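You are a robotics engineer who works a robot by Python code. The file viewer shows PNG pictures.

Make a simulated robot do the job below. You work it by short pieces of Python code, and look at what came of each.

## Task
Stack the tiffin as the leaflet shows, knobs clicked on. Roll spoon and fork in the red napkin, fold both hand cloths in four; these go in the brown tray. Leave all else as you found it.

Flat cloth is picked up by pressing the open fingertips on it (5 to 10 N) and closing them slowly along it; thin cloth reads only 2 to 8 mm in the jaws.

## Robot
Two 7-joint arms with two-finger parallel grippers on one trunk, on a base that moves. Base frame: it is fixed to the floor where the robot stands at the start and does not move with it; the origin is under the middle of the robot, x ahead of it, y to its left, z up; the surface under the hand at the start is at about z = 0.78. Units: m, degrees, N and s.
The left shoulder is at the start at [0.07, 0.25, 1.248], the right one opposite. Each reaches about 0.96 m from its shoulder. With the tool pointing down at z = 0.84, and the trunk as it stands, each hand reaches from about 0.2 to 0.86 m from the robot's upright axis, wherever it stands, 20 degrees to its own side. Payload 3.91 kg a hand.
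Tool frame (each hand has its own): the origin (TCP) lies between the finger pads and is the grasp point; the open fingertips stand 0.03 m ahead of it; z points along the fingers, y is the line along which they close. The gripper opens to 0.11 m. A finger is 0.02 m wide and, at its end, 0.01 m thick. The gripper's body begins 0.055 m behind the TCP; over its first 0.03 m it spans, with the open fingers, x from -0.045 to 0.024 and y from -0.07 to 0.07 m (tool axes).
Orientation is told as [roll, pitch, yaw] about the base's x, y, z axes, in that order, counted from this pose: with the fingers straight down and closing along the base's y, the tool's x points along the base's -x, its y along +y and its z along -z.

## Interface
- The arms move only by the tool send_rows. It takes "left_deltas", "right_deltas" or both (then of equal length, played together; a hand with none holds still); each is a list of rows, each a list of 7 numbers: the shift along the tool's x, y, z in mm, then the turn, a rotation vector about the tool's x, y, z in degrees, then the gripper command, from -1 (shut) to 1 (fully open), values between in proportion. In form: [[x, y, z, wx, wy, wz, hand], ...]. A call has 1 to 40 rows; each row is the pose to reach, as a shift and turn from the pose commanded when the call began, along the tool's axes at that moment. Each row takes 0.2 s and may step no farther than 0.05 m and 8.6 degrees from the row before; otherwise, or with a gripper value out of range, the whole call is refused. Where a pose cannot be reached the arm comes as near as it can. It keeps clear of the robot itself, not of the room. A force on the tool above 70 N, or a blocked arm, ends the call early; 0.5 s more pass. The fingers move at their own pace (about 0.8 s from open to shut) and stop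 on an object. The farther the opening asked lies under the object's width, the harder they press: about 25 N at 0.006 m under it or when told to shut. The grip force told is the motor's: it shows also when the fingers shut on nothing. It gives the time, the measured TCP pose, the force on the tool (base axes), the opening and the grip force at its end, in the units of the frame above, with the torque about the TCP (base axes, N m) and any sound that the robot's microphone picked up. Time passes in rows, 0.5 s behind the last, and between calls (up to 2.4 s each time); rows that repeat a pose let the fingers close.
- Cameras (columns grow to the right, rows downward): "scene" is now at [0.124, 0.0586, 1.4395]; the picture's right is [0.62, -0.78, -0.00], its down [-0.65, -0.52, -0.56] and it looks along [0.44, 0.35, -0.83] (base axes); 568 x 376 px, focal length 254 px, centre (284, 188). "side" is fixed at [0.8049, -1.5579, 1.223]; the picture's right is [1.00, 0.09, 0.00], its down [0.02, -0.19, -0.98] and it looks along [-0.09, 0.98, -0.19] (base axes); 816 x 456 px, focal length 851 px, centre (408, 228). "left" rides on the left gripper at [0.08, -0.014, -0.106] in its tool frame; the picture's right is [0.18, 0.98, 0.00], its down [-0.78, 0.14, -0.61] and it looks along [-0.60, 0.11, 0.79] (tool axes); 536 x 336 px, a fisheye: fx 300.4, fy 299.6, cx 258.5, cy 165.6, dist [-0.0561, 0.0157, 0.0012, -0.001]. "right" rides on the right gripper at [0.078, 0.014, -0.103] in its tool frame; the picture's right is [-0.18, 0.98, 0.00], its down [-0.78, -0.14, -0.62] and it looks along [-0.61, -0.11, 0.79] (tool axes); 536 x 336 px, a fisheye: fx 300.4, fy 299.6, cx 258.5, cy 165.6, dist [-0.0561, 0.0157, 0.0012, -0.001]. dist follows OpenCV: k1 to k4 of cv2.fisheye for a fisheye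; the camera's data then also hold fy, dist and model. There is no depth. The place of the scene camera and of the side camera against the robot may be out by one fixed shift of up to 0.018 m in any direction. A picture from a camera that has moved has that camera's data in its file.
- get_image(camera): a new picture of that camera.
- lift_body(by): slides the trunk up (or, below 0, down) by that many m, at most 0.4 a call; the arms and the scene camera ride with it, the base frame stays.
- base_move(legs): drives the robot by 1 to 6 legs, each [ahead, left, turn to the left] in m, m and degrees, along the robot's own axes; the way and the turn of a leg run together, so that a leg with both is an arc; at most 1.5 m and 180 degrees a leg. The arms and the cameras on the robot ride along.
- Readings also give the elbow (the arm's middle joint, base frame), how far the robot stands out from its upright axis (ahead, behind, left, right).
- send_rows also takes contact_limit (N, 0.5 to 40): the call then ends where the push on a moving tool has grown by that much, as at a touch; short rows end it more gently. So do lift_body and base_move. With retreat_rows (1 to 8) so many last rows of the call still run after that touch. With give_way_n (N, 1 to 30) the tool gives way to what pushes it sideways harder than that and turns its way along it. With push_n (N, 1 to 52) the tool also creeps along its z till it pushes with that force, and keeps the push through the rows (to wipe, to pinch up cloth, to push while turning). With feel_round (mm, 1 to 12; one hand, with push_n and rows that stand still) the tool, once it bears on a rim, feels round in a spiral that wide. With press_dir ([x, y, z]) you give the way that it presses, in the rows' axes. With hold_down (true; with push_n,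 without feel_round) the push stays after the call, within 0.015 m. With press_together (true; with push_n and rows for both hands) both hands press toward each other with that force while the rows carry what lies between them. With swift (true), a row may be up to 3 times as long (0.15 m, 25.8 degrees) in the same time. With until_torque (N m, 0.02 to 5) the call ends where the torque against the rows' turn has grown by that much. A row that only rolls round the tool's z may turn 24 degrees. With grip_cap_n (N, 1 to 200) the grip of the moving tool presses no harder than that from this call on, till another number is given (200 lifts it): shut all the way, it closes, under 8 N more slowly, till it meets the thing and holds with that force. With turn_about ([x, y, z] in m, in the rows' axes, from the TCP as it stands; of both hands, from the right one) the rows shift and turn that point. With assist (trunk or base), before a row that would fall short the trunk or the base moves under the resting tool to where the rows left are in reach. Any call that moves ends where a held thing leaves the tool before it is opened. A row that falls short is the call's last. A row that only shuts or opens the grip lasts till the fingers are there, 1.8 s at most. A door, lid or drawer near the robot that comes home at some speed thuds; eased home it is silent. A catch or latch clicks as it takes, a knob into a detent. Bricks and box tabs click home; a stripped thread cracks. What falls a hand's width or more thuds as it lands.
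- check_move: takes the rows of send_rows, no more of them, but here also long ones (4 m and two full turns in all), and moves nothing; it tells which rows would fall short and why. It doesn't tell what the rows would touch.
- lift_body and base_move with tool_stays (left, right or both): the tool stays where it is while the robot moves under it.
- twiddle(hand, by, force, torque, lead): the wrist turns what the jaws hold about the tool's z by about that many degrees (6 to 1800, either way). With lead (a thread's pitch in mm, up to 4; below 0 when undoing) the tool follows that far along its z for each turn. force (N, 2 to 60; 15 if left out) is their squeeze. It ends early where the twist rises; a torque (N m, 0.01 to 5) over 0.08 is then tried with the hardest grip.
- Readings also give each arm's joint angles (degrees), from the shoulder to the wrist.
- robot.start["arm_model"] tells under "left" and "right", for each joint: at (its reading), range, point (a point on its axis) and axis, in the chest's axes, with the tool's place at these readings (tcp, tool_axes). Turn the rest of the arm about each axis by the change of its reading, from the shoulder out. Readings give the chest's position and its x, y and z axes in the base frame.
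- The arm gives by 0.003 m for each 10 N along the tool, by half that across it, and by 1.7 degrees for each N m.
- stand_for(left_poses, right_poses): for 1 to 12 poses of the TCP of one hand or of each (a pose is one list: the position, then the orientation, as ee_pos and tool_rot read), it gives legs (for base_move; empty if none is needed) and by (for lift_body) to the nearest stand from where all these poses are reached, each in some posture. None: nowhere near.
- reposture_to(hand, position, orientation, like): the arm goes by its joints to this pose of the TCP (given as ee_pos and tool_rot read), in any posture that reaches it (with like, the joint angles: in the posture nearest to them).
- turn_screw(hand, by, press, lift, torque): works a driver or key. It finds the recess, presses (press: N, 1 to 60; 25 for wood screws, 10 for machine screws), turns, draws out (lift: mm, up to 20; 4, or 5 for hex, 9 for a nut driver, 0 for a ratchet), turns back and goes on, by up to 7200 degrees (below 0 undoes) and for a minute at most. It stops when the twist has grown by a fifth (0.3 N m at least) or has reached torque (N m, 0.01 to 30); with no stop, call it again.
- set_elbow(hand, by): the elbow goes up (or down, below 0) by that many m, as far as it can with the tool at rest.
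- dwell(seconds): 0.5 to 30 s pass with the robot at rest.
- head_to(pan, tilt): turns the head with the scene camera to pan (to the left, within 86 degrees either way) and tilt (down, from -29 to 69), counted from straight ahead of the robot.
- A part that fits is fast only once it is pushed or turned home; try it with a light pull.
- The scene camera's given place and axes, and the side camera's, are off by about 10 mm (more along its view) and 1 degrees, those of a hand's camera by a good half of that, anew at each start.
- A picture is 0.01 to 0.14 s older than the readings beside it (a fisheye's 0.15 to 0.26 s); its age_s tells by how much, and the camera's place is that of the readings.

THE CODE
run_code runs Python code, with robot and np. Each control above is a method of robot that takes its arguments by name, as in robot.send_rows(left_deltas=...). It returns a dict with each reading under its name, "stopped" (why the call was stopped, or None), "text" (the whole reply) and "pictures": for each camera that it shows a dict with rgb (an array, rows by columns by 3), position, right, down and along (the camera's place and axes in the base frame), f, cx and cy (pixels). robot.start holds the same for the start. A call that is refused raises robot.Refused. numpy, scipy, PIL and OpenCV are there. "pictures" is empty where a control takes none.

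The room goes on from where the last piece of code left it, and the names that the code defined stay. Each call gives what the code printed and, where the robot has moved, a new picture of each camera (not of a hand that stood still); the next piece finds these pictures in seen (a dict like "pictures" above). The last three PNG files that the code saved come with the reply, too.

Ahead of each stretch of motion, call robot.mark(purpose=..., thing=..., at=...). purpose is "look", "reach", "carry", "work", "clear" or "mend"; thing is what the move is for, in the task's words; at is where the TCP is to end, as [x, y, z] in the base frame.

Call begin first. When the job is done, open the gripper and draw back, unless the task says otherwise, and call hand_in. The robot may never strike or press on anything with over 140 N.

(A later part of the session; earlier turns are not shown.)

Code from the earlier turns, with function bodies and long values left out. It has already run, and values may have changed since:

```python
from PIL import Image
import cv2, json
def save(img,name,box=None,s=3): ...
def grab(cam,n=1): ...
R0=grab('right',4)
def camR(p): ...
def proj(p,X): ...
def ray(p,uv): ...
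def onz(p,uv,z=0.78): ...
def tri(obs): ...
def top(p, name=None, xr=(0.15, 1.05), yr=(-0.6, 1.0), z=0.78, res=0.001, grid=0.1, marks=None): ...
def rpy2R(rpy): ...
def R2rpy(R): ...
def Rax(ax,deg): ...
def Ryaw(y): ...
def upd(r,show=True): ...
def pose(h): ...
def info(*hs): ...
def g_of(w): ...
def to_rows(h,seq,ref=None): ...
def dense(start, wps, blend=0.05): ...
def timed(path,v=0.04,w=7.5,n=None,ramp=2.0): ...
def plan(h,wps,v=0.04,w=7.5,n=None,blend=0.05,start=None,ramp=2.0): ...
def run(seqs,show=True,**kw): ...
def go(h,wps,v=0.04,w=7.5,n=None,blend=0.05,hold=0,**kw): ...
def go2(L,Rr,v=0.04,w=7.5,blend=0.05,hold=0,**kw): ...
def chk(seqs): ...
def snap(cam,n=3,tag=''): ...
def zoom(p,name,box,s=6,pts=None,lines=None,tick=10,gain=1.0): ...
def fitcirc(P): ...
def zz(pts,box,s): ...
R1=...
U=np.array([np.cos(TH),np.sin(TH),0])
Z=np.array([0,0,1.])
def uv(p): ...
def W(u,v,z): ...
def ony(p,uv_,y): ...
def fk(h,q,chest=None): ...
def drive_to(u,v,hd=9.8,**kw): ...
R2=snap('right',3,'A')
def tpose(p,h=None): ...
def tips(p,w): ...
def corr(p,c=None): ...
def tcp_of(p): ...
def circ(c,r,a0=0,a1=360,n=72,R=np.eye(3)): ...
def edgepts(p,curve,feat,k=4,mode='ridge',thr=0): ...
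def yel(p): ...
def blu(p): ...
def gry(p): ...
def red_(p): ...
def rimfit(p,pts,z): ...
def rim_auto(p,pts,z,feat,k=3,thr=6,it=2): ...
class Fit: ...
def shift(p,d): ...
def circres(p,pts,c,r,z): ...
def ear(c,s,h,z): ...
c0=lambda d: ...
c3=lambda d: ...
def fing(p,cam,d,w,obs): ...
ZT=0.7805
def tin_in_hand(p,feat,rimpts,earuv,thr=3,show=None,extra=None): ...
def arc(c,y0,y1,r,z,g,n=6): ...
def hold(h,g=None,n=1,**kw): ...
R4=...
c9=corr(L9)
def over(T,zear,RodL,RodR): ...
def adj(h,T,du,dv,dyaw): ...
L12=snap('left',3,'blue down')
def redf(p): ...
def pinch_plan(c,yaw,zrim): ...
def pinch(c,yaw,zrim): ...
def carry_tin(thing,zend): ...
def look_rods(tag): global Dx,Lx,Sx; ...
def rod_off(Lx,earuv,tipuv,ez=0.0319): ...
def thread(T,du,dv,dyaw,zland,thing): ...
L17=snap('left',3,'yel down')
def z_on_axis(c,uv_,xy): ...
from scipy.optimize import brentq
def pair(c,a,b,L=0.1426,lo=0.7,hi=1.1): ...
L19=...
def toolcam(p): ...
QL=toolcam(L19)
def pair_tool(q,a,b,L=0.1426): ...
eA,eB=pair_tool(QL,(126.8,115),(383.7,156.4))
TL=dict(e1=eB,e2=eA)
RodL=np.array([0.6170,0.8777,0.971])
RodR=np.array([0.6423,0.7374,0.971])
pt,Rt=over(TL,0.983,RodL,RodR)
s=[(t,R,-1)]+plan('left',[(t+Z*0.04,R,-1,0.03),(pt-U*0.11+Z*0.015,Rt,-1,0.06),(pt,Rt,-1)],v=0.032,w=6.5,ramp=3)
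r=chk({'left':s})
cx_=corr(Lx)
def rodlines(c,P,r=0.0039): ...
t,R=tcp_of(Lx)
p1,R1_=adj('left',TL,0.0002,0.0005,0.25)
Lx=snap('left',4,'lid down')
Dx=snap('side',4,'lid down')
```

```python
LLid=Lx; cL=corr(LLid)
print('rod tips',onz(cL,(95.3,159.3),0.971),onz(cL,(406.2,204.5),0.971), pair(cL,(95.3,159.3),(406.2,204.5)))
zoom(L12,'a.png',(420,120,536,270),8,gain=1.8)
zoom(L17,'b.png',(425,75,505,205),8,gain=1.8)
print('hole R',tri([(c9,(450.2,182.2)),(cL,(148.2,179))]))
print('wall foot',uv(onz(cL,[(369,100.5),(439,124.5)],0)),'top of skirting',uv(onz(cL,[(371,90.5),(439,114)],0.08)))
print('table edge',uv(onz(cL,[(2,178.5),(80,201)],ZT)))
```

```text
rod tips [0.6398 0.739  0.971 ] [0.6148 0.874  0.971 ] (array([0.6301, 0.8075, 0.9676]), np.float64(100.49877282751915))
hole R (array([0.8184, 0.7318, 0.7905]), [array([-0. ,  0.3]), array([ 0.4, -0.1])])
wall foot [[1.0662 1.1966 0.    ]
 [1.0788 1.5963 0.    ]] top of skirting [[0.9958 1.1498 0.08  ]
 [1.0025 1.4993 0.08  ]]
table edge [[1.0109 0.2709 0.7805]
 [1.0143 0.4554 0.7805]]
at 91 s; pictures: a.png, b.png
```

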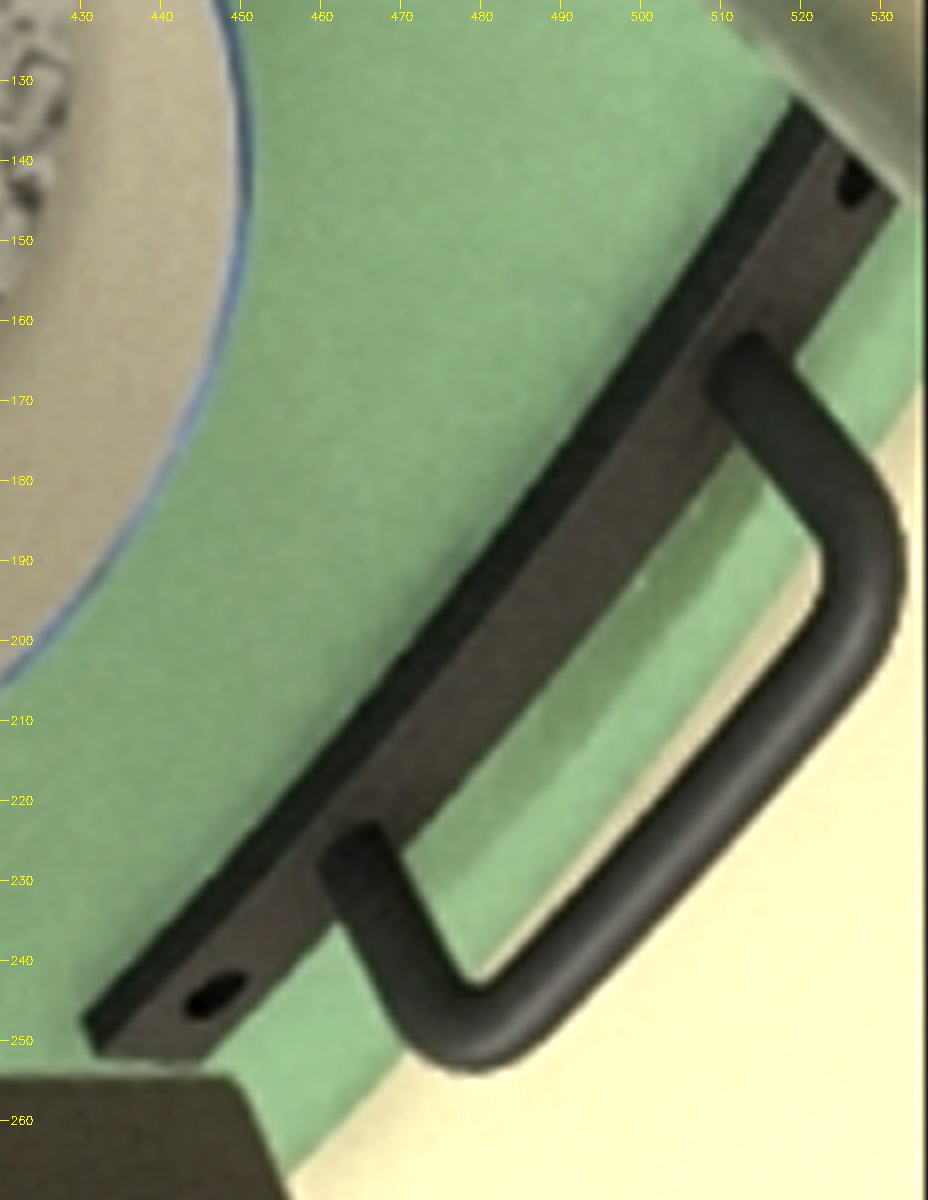

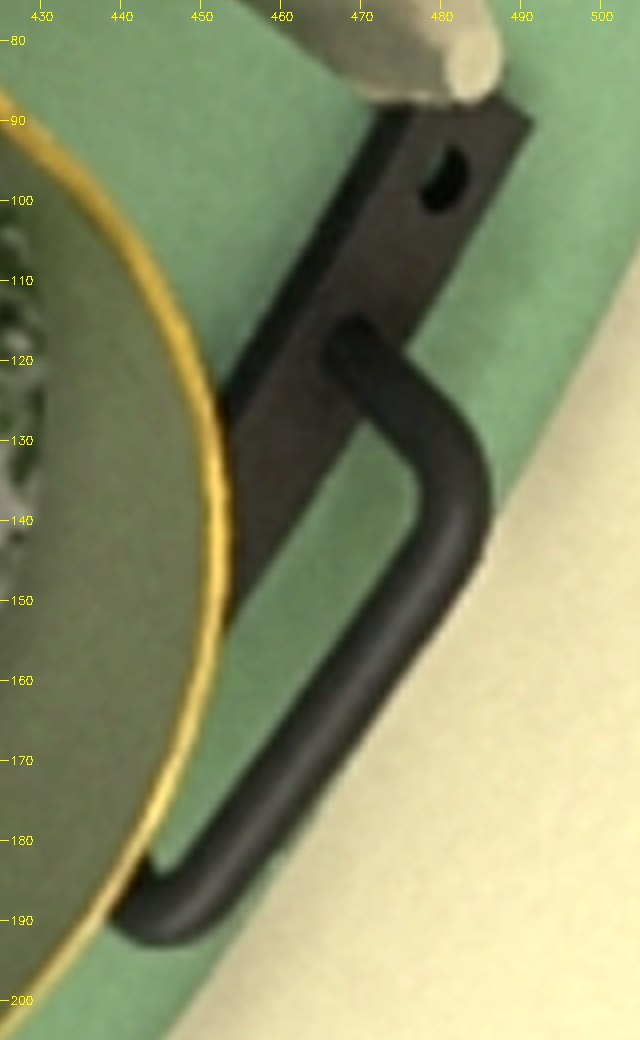

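```python
c12=corr(L12); c17=corr(L17)
hR=tri([(c9,(450.2,182.2)),(cL,(148.2,179)),(c12,(446.9,244.3))]); hL=tri([(c12,(526.5,142.3)),(c17,(480.6,97.3))]); print(hR,hL)
for z in (0.789,0.791):
    a=onz(c12,(446.9,244.3),z); b=onz(c17,(480.6,97.3),z); b2=onz(c12,(526.5,142.3),z); print(z,a,b,b2,np.linalg.norm(a-b),np.degrees(np.arctan2(*(b-a)[1::-1])),np.degrees(np.arctan2(*(b2-a)[1::-1])))
print('width',onz(c12,[(432,251.8),(444.5,253.3)],0.79),'bottom',onz(c12,(430,247.3),0.781))
print('handle top',tri([(c12,(479,249)),(c17,(445.5,189)),(c9,(469,180.5))]))
t,R=pose('left')
Hc=np.array([0.812,0.803,0.885]); Rh=Ryaw(-85)
g=g_of(0.05)
s1=[(t,R,g)]*2+plan('left',[(t+Z*0.07,R,g,0.03),(np.r_[Hc[:2]-0.02*U[:2],1.02],Ryaw(-80),g,0.06),(Hc,Rh,g)],start=(t,R,g),v=0.035)
for p,R_,g_ in s1: print(uv(p),round(R2rpy(R_)[2]))
r=chk({'left':s1+[(Hc-Z*0.073,Rh,g)]})
```

```text
(array([0.822 , 0.7308, 0.7871]), [array([-0., -0.]), array([ 0.1, -0. ]), array([0.1, 0.3])]) (array([0.816 , 0.8714, 0.7835]), [array([ 0.8, -1. ]), array([-0.6,  0.8])])
0.789 [0.8184 0.7328 0.789 ] [0.8103 0.8727 0.789 ] [0.8069 0.8702 0.789 ] 0.1401751323386099 93.28414392169461 94.77654679220377
0.791 [0.815  0.7346 0.791 ] [0.8082 0.8727 0.791 ] [0.8036 0.8702 0.791 ] 0.13831211254564027 92.79631405576038 94.77654679220376
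width [[0.8058 0.7186 0.79  ]
 [0.8285 0.7198 0.79  ]] bottom [0.8098 0.7159 0.781 ]
handle top (array([0.8185, 0.7646, 0.8215]), [array([-0.2,  0.2]), array([-0.1, -0.2]), array([0.2, 0. ])])
[0.7582 0.6889 0.9599] 10
[0.7582 0.6889 0.9599] 10
[0.7582 0.6889 0.9683] 10
[0.7582 0.6889 0.9934] 10
[0.7652 0.6873 1.0216] 6
[0.7778 0.6845 1.0277] -1
[0.7904 0.6816 1.0279] -8
[0.8031 0.6788 1.0271] -15
[0.8157 0.6759 1.0263] -22
[0.8283 0.6731 1.0255] -30
[0.8409 0.6702 1.0247] -37
[0.8535 0.6674 1.024 ] -44
[0.8662 0.6645 1.0229] -51
[0.8789 0.6617 1.0202] -58
[0.8919 0.6589 1.015 ] -66
[0.9053 0.6562 1.0052] -73
[0.9194 0.6537 0.9839] -80
[0.927  0.6531 0.9513] -83
[0.9319 0.6531 0.9182] -84
[0.9356 0.6531 0.8933] -85
[0.9368 0.6531 0.885 ] -85
every row is in reach
at 91 s; pictures: scene, side
```

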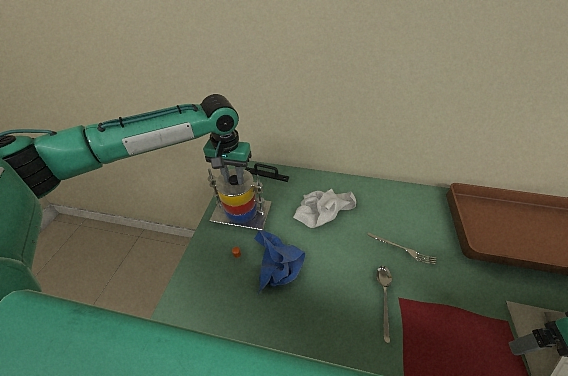

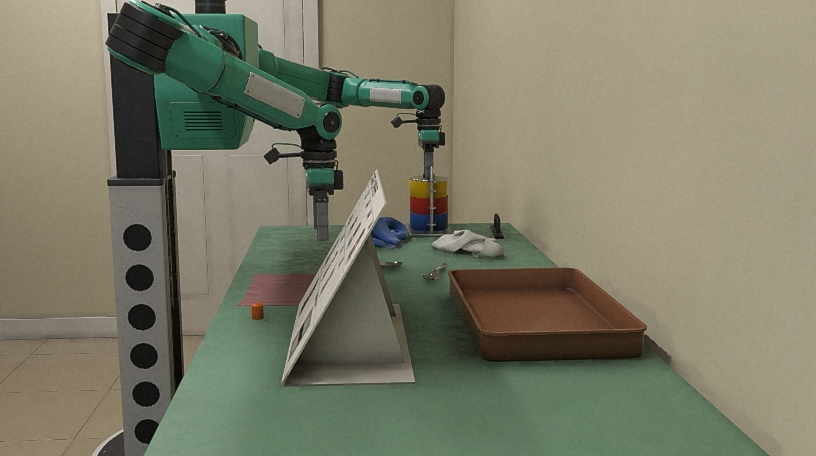

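```python
Hc=np.array([0.814,0.802,0.88]); Rh=Ryaw(-86.5)
s1=[(t,R,g)]*2+plan('left',[(t+Z*0.07,R,g,0.03),(np.r_[Hc[:2]-0.02*U[:2],1.02],Ryaw(-80),g,0.06),(Hc,Rh,g)],start=(t,R,g),v=0.035)
robot.mark(purpose='reach',thing='handle bar',at=[0.814,0.802,0.813])
run({'left':s1})
L20=snap('left',4,'hover handle'); Dx=snap('side',2,'hover handle')
zoom(L20,'a.png',(190,0,340,240),5,tick=10,gain=1.8); zoom(Dx,'b.png',(250,60,560,260),4,tick=20)
```

```text
t 96.3 stopped: None
   > left joints allow a turn about the tool's z of: [100.0, -240.0]
left p [0.8141, 0.8024, 0.8807] rot [-0.1, 0.1, -86.2] F [-0.1, 0.2, 0.0] T [-0.03, -0.01, 0.0] w 0.0504 gf 0.0 
    q [73.4, 20.4, -83.2, 46.7, 77.9, -79.9, -69.9] elbow [0.456, 0.8859, 1.142]
at 96 s; pictures: scene, left, side, a.png, b.png
```

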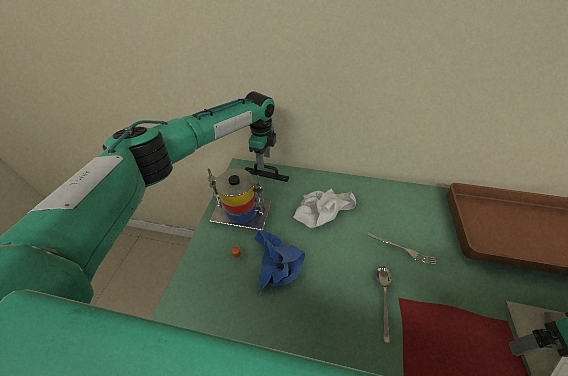

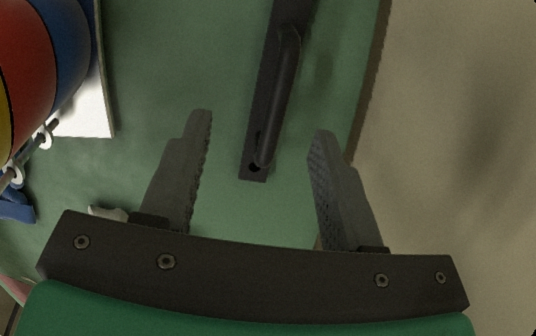

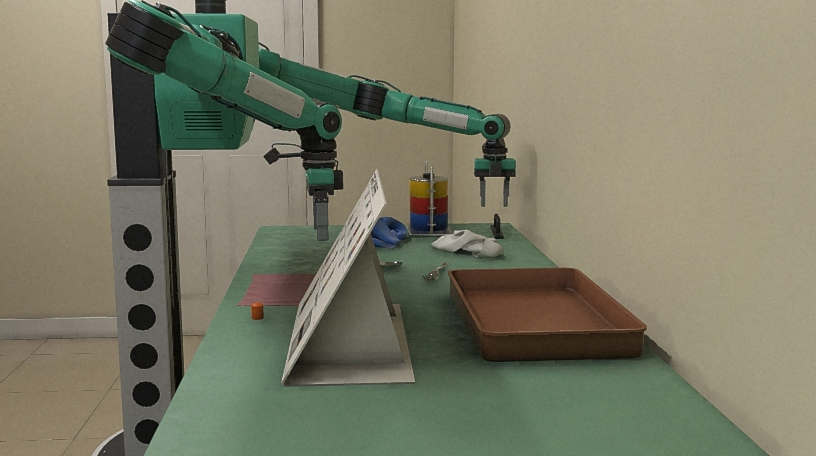

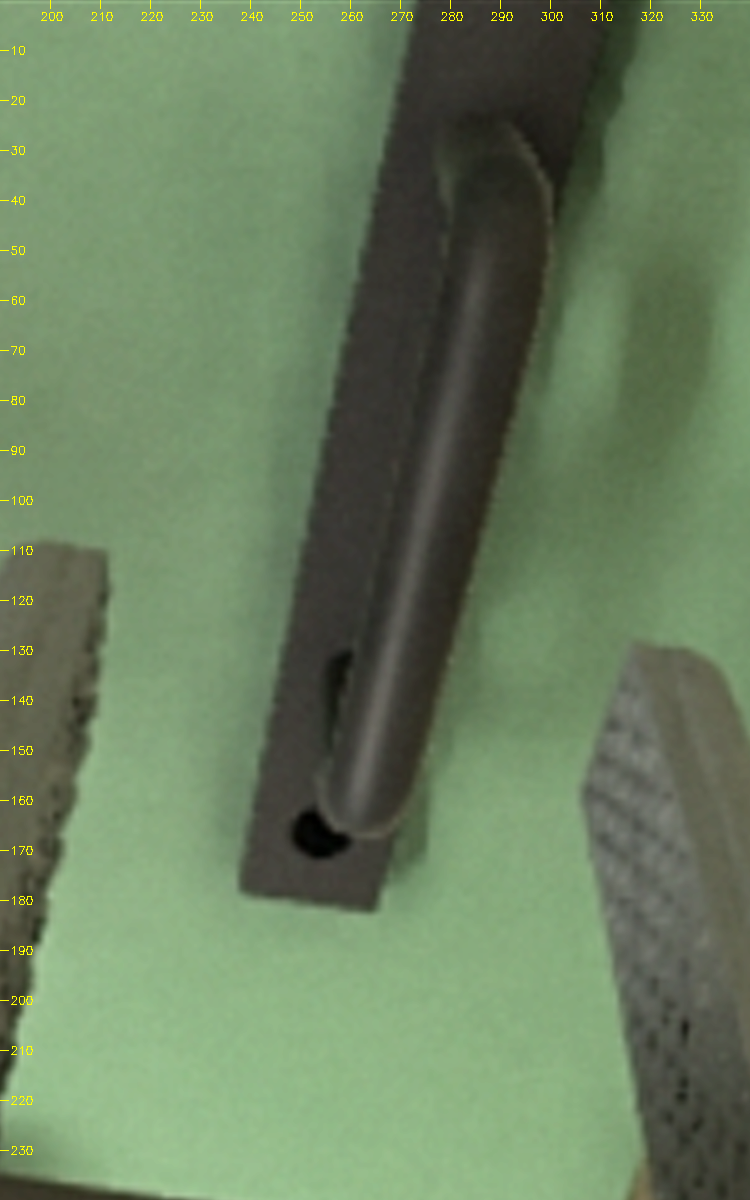

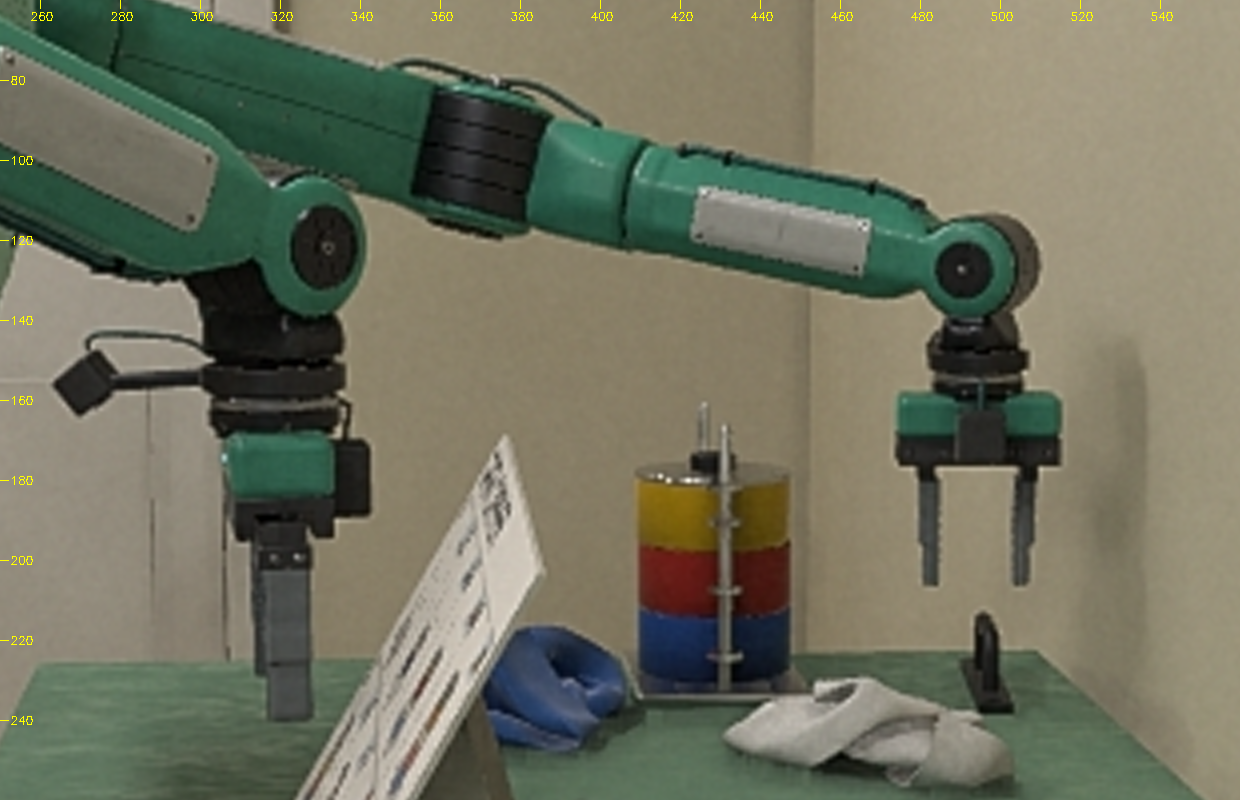

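```python
c20=corr(L20)
for z in (0.786,0.788,0.79):
    h_=onz(c20,(254.4,166.4),z); a=onz(c20,(237.8,178.3),z); b=onz(c20,(265.3,182.4),z); e=onz(c20,(273.7,0.5),z)
    print(z,h_,a,b,np.linalg.norm(a-b),np.degrees(np.arctan2(*(e-a)[1::-1])))
print(tri([(c9,(450.2,182.2)),(cL,(148.2,179)),(c12,(446.9,244.3)),(c20,(254.4,166.4))]))
print('handle top ends',onz(c20,[(289.5,45),(264.3,160)],0.8215))
```

```text
0.786 [0.8261 0.7319 0.786 ] [0.8157 0.7159 0.786 ] [0.8393 0.7175 0.786 ] 0.023634009873677267 93.84908465026956
0.788 [0.8258 0.7334 0.788 ] [0.8155 0.7176 0.788 ] [0.8388 0.7191 0.788 ] 0.02338916972567138 93.84908465026959
0.79 [0.8255 0.7349 0.79  ] [0.8152 0.7193 0.79  ] [0.8383 0.7208 0.79  ] 0.023144329577665598 93.84908465026957
(array([0.8261, 0.7295, 0.7839]), [array([ 0.1, -0.1]), array([-0.5,  0.3]), array([ 0.3, -0.8]), array([-0.7,  0.6])])
handle top ends [[0.8183 0.8433 0.8215]
 [0.8251 0.7656 0.8215]]
at 96 s; pictures: none, as the robot has not moved
```

```python
off=pose('left')[0]-tcp_of(L20)[0]; print(off)
pg=np.array([0.8214,0.8016,0.8088])+off; Rg=Ryaw(93.85-180)
run({'left':plan('left',[(pg+Z*0.045,Rg,g_of(0.046),0.01),(pg+Z*0.012,Rg,g_of(0.04))],v=0.018)},show=False)
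run({'left':plan('left',[(pg,Rg,g_of(0.036))],v=0.004,ramp=1)},contact_limit=3)
hold('left',-1,2,grip_cap_n=12)
L21=snap('left',3,'handle gripped'); zoom(L21,'a.png',(190,0,340,250),5,tick=10,gain=1.8)
Dx=snap('side',3,'handle gripped'); zoom(Dx,'b.png',(400,120,530,250),8,tick=10)
```

```text
[ 0.0001  0.0011 -0.    ]
t 99.2 stopped: None
   > left joints allow a turn about the tool's z of: [90.0, -250.0]
left p [0.8222, 0.8027, 0.8087] rot [-0.2, -0.1, -86.3] F [0.3, 0.2, -0.1] T [-0.03, 0.03, 0.0] w 0.0364 gf 0.1 
    q [69.3, 13.3, -84.1, 31.7, 78.5, -73.4, -77.3] elbow [0.467, 0.839, 1.1111]
t 101.0 stopped: None
   > left joints allow a turn about the tool's z of: [90.0, -250.0]
left p [0.8215, 0.8029, 0.8093] rot [0.1, 0.0, -86.3] F [0.4, 0.3, 1.0] T [0.14, 0.02, -0.03] w 0.0232 gf 12.2 
    q [69.2, 13.8, -84.1, 32.7, 78.1, -73.2, -76.8] elbow [0.466, 0.8421, 1.111]
at 101 s; pictures: scene, left, side, a.png, b.png
```

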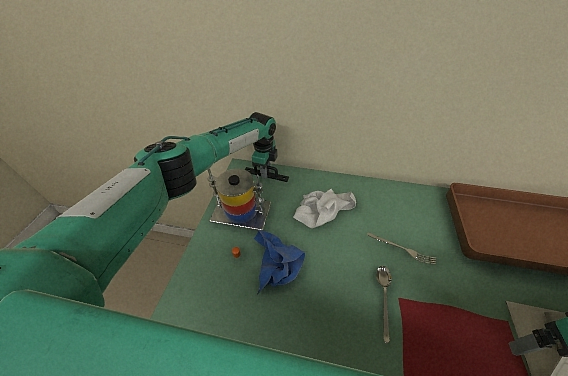

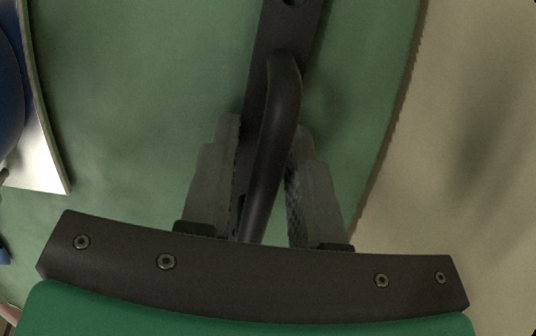

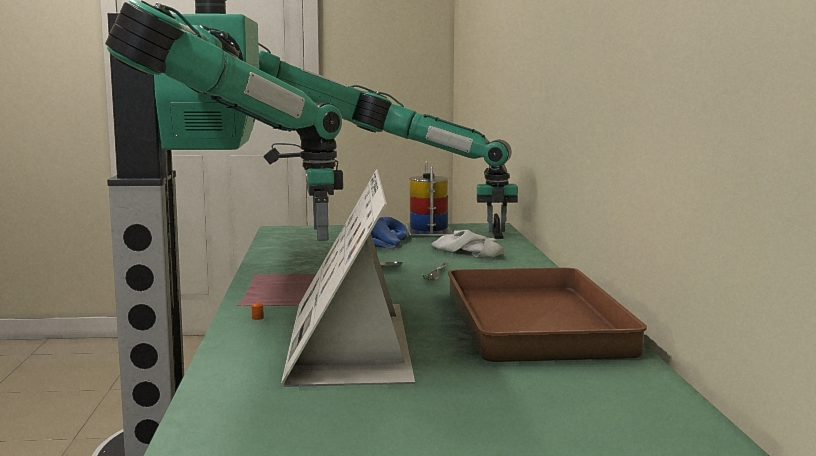

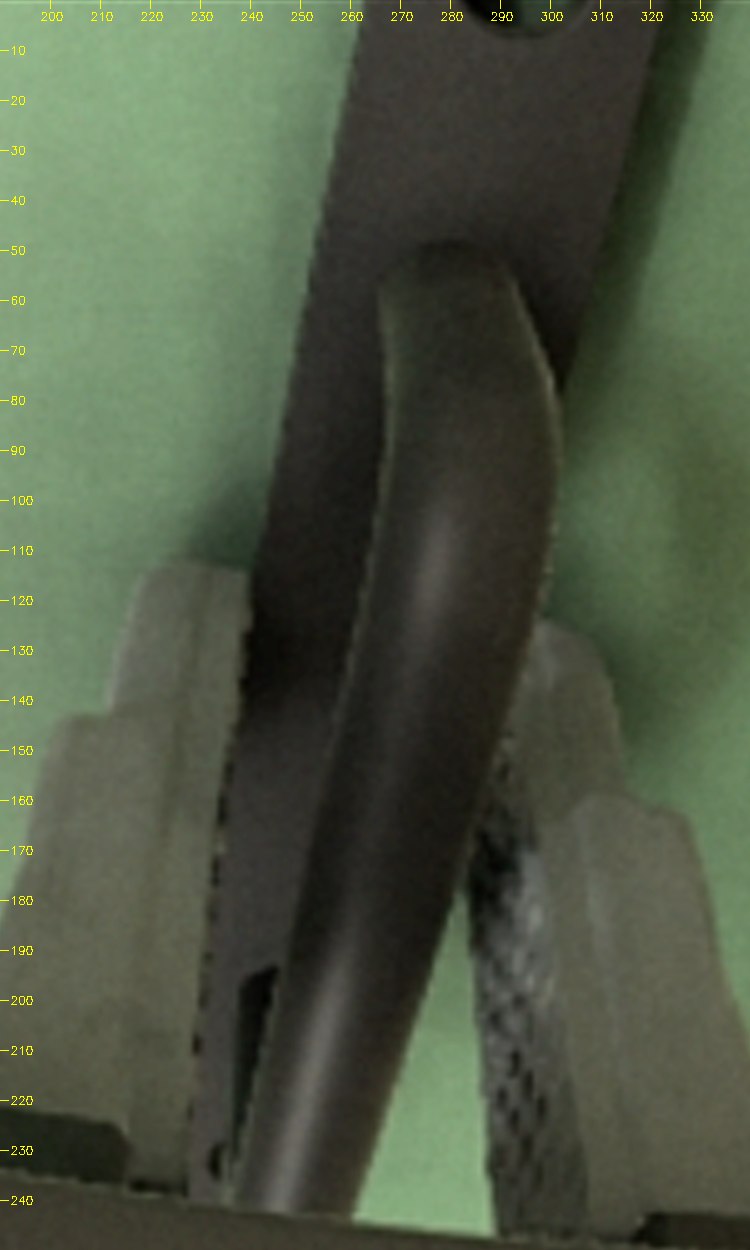

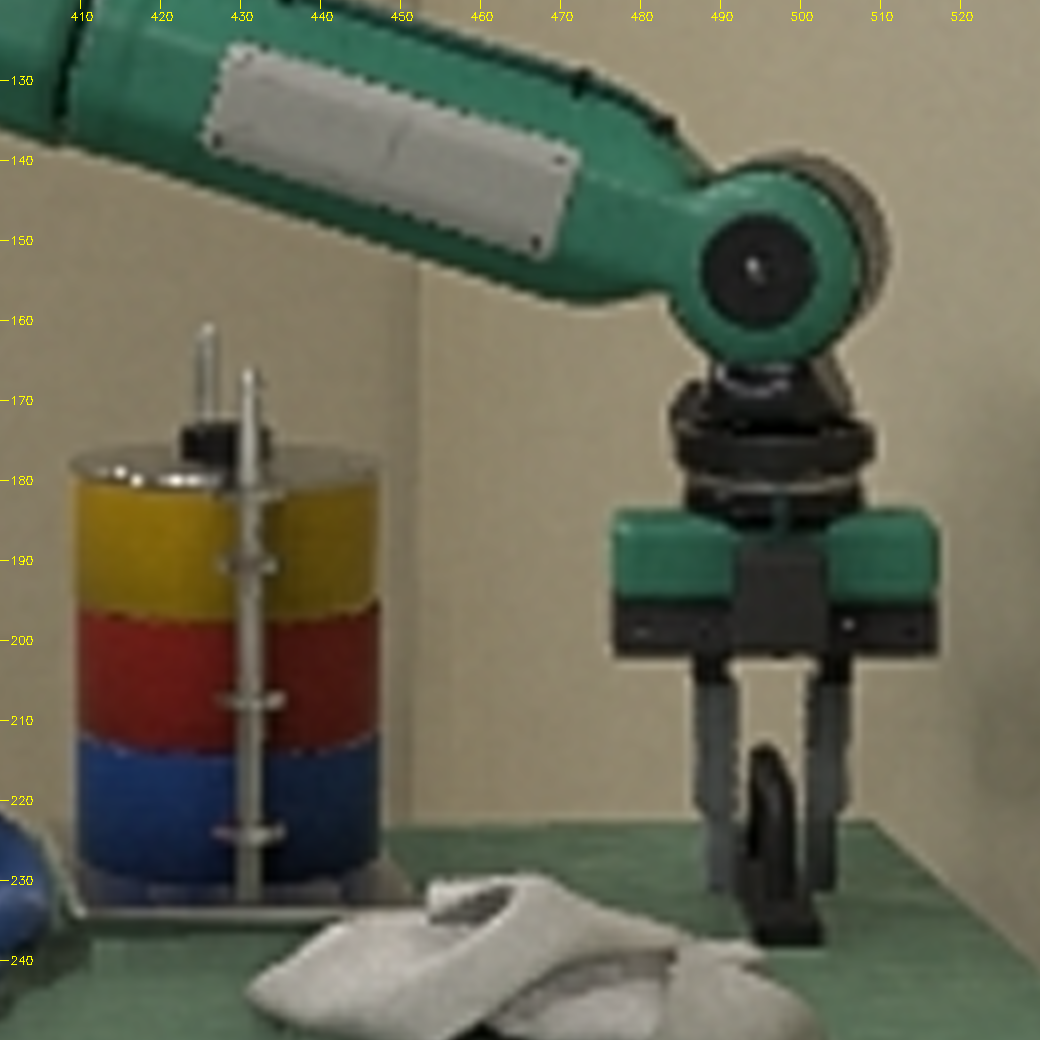

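```python
Q=toolcam(L21)
for z in (0.024,0.026):
    he=onz(Q,[(283.5,1.5),(293.5,7.8),(306.5,1.0)],z); print(z,he,fitcirc(he)); print(' edges',onz(Q,[(262,0.5),(243,100),(322,2),(303.5,72)],z))
t,R=tcp_of(L21); print('from hover', R.T@(np.array([0.8262,0.7305,0.784])-t))
```

```text
0.024 [[ 0.0679 -0.0042  0.024 ]
 [ 0.0662  0.0002  0.024 ]
 [ 0.0703  0.0047  0.024 ]] (array([ 0.0712, -0.0003]), np.float64(0.00509614595562925), np.float64(6.738122424396876e-17))
 edges [[ 0.0666 -0.0126  0.024 ]
 [ 0.0205 -0.0124  0.024 ]
 [ 0.0716  0.0109  0.024 ]
 [ 0.0391  0.0108  0.024 ]]
0.026 [[ 0.0678 -0.004   0.026 ]
 [ 0.066   0.0005  0.026 ]
 [ 0.0702  0.005   0.026 ]] (array([ 0.0711, -0.0001]), np.float64(0.005179499041359695), np.float64(8.662768573412015e-17))
 edges [[ 0.0664 -0.0126  0.026 ]
 [ 0.0196 -0.0124  0.026 ]
 [ 0.0715  0.0113  0.026 ]
 [ 0.0385  0.0113  0.026 ]]
from hover [-0.0717 -0.0002  0.0253]
at 101 s; pictures: none, as the robot has not moved
```

```python
TB=dict(e1=np.array([0.0711,-0.0003,0.0253]),e2=np.array([-0.0715,-0.0004,0.0253]))
RodL=np.array([0.6173,0.8786,0.971]); RodR=np.array([0.6425,0.7382,0.971])
pt,Rt=over(TB,0.986,RodL,RodR); print(pt,R2rpy(Rt))
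t,R=pose('left')
robot.mark(purpose='carry',thing='handle bar',at=list(map(float,np.r_[pt[:2],0.972])))
s=[(t,R,-1)]+plan('left',[(t+Z*0.04,R,-1,0.03),(np.r_[(pt+U*0.12)[:2],1.03],Rt,-1,0.06),(pt,Rt,-1)],v=0.032,w=6.5,ramp=3)
r=chk({'left':s})
if 'fall short' not in r['text']:
    run({'left':s},grip_cap_n=22)
    Lx=snap('left',4,'bar over'); Dx=snap('side',4,'bar over'); Sx=snap('scene',4,'bar over')
    c=corr(Lx)
    zoom(Lx,'a.png',(200,0,360,250),5,tick=10,gain=1.5,lines=[proj(c,circ(np.r_[(RodL+RodR)[:2]/2,0.9288],0.054))]+rodlines(c,RodR))
    zoom(Dx,'b.png',(395,135,465,195),14,tick=5); zoom(Sx,'c.png',(190,130,290,210),10,tick=10)
```

```text
[0.6302 0.8087 1.0113] [  0.       0.     -79.7843]
every row is in reach
t 104.5 stopped: None
   > left joints allow a turn about the tool's z of: [130.0, -210.0]
left p [0.6301, 0.8079, 1.011] rot [-0.2, -0.1, -79.8] F [0.2, -0.1, -0.6] T [0.01, 0.03, 0.0] w 0.0232 gf 19.6 
    q [79.2, 49.1, -82.0, 100.5, 83.1, -91.0, -38.9] elbow [0.334, 1.036, 1.1978]
at 104 s; pictures: scene, left, side, a.png, b.png, c.png
```

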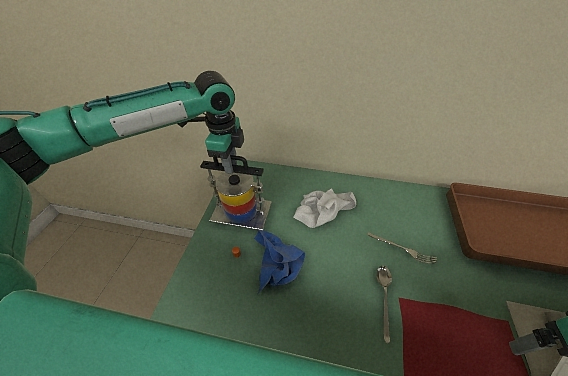

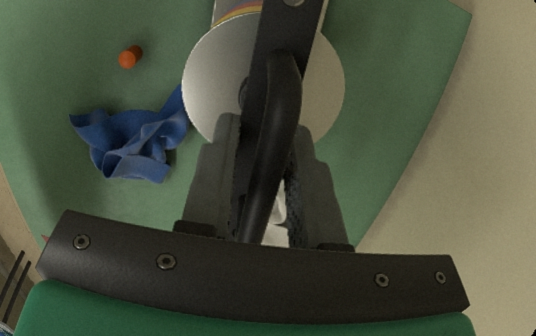

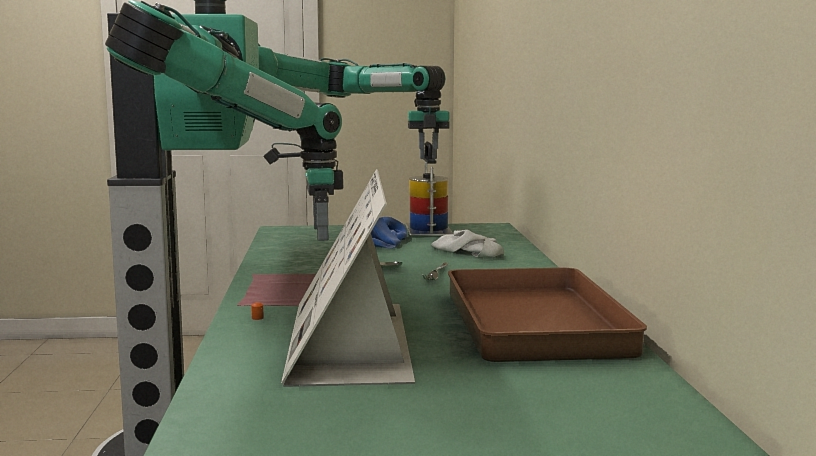

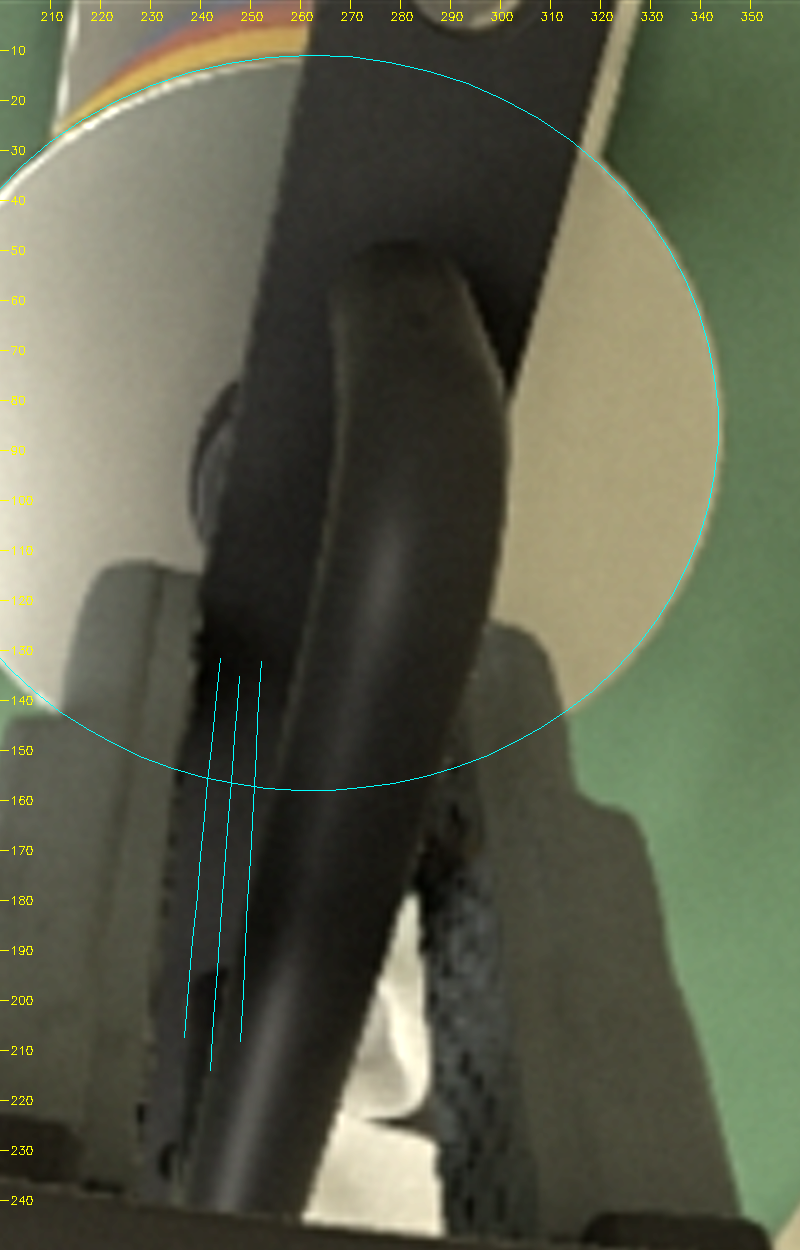

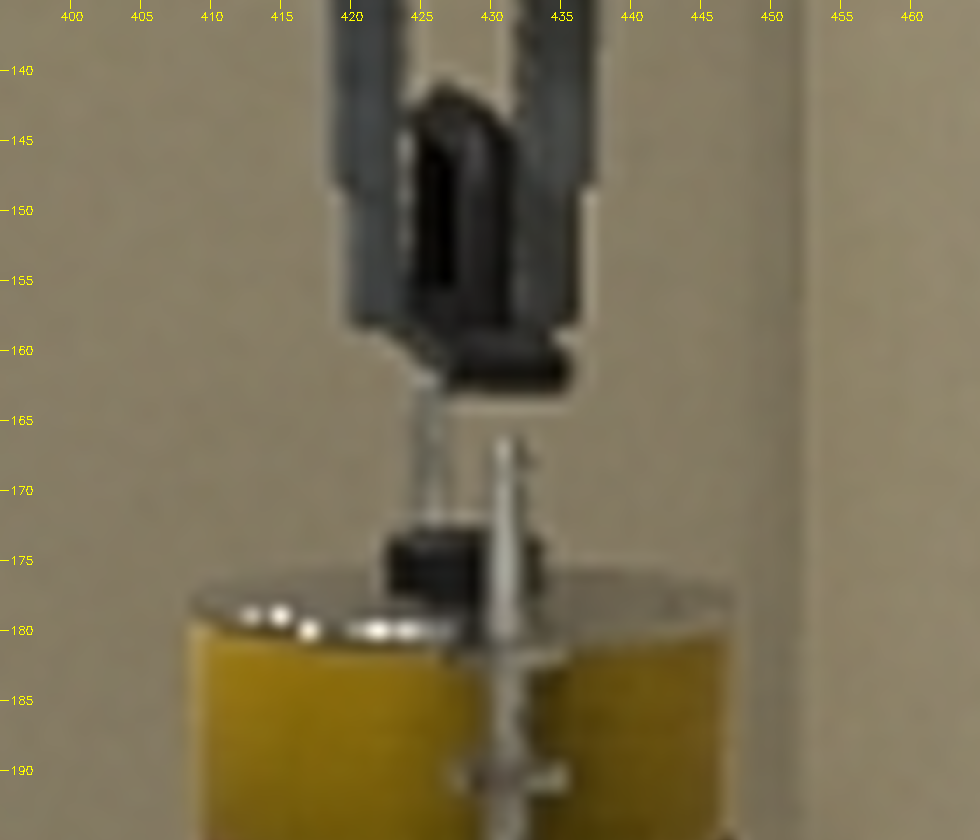

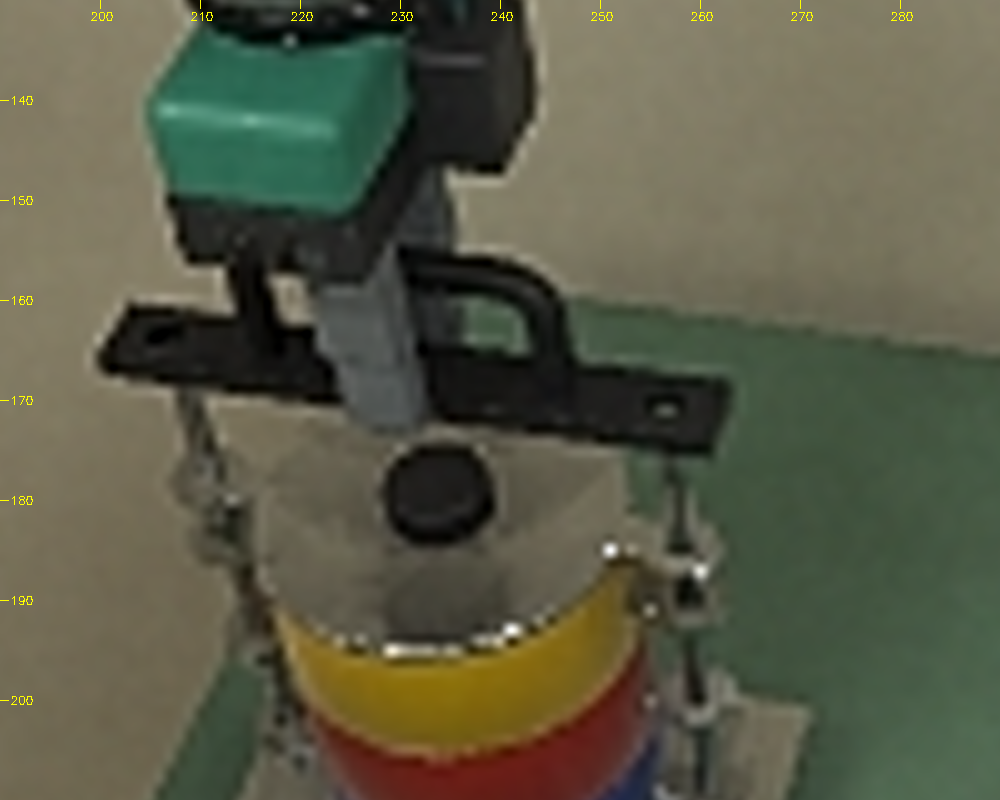

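```python
p1,R1_=adj('left',TB,0.0003,0.0002,0.0)
robot.mark(purpose='work',thing='handle bar onto the rods',at=list(map(float,np.r_[p1[:2],0.971])))
run({'left':plan('left',[(p1-Z*0.002,R1_,-1,0.001),(np.r_[p1[:2],0.962],R1_,-1)],v=0.0045,ramp=1)},contact_limit=4)
Lx=snap('left',4,'bar down'); Dx=snap('side',4,'bar down'); Sx=snap('scene',4,'bar down')
zoom(Dx,'b.png',(395,140,465,200),14,tick=5); zoom(Sx,'c.png',(190,140,290,220),10,tick=10)
```

```text
t 107.1 stopped: stopped in row 11 (left hand): the force on the tool changed by as much as was asked; the commanded pose now lies on the row's line, as far along as the tool got
   > left joints allow a turn about the tool's z of: [130.0, -210.0]
   > stopped in row 11 (left hand): the force on the tool changed by as much as was asked; the commanded pose now lies on the row's line, as far along as the tool got
left p [0.6296, 0.8089, 0.974] rot [0.3, 0.0, -79.8] F [1.0, 0.1, -0.3] T [0.01, 0.01, -0.06] w 0.0232 gf 19.8 
    q [75.9, 48.9, -82.9, 100.0, 79.9, -87.8, -39.2] elbow [0.332, 1.0341, 1.182]
at 107 s; pictures: scene, left, side, b.png, c.png
```

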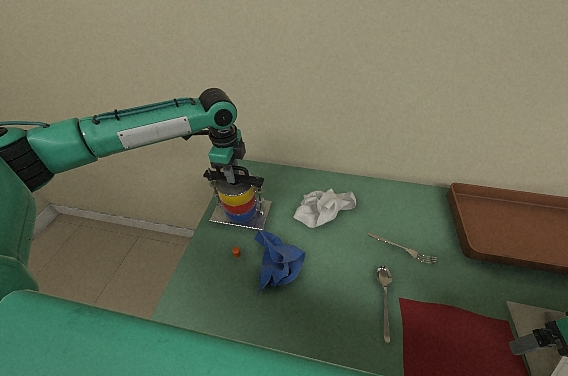

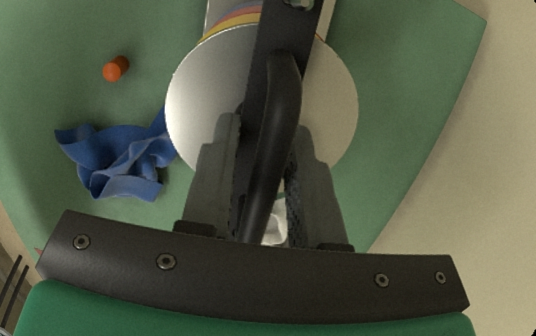

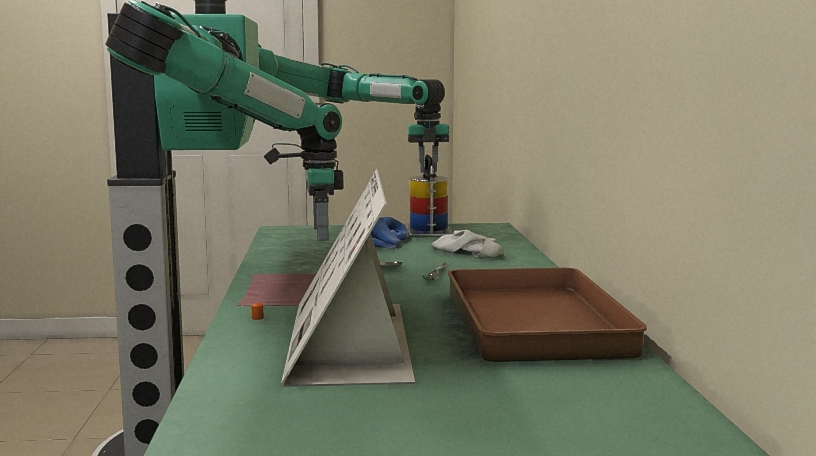

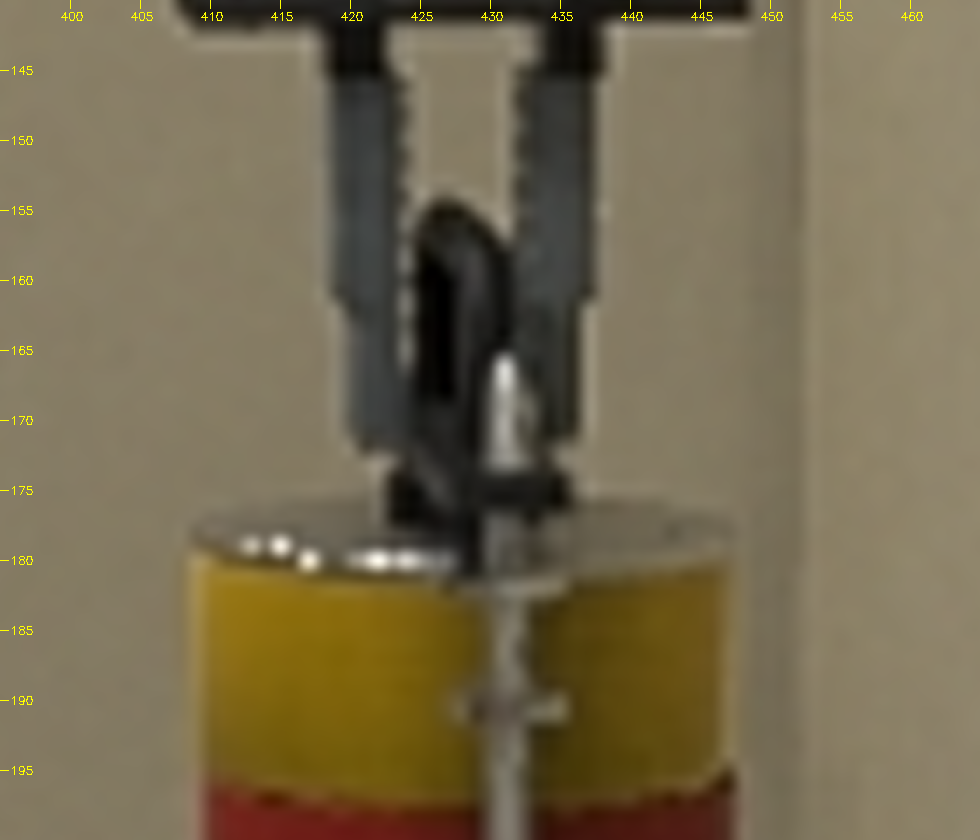

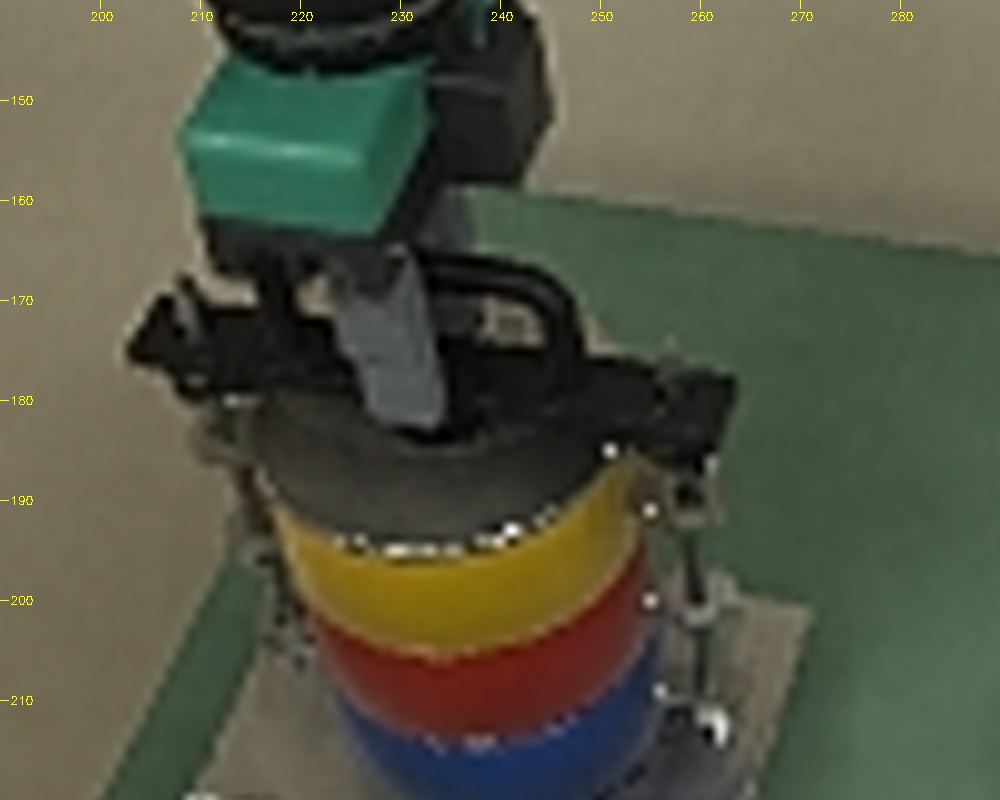

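```python
R5=snap('right',4,'cal')
def multi(items,name,s=8,r=14,cols=5,gain=1.3):
    tiles=[]
    for p,c in items:
        x0,y0=int(round(c[0]))-r,int(round(c[1]))-r
        im=cv2.warpAffine(p['rgb'],np.array([[s,0,-x0*s],[0,s,-y0*s]],float),(2*r*s,2*r*s),flags=cv2.INTER_CUBIC); im=np.clip(im*gain,0,255).astype(np.uint8)
        cv2.drawMarker(im,(int(round((c[0]-x0)*s)),int(round((c[1]-y0)*s))),(255,0,255),cv2.MARKER_CROSS,11,1)
        cv2.putText(im,'%.1f,%.1f'%tuple(c),(3,14),0,0.45,(255,255,0),1); im[:,-1]=255; im[-1]=255; tiles.append(im)
    while len(tiles)%cols: tiles.append(np.zeros_like(tiles[0]))
    Image.fromarray(np.vstack([np.hstack(tiles[i:i+cols]) for i in range(0,len(tiles),cols)])).save(name)
items=[(R1,(155,147)),(R1,(165.3,171)),(R1,(346,117.3)),(R1,(345.7,146.7)),(R0,(97,81)),(R1,(523,128.5)),
(R0,(195,108)),(R1,(532,153)),(R2,(479,40.5)),(R4,(192,33)),(R1,(293,209.5)),(R2,(86,55.5)),(R0,(448.7,147)),(R4,(434,143.3)),(R0,(253.7,200)),(R4,(223,153)),(R0,(258.7,228)),(R4,(220,188.5))]
multi(items,'a.png',cols=6)
```

```text
at 107 s; pictures: a.png
```

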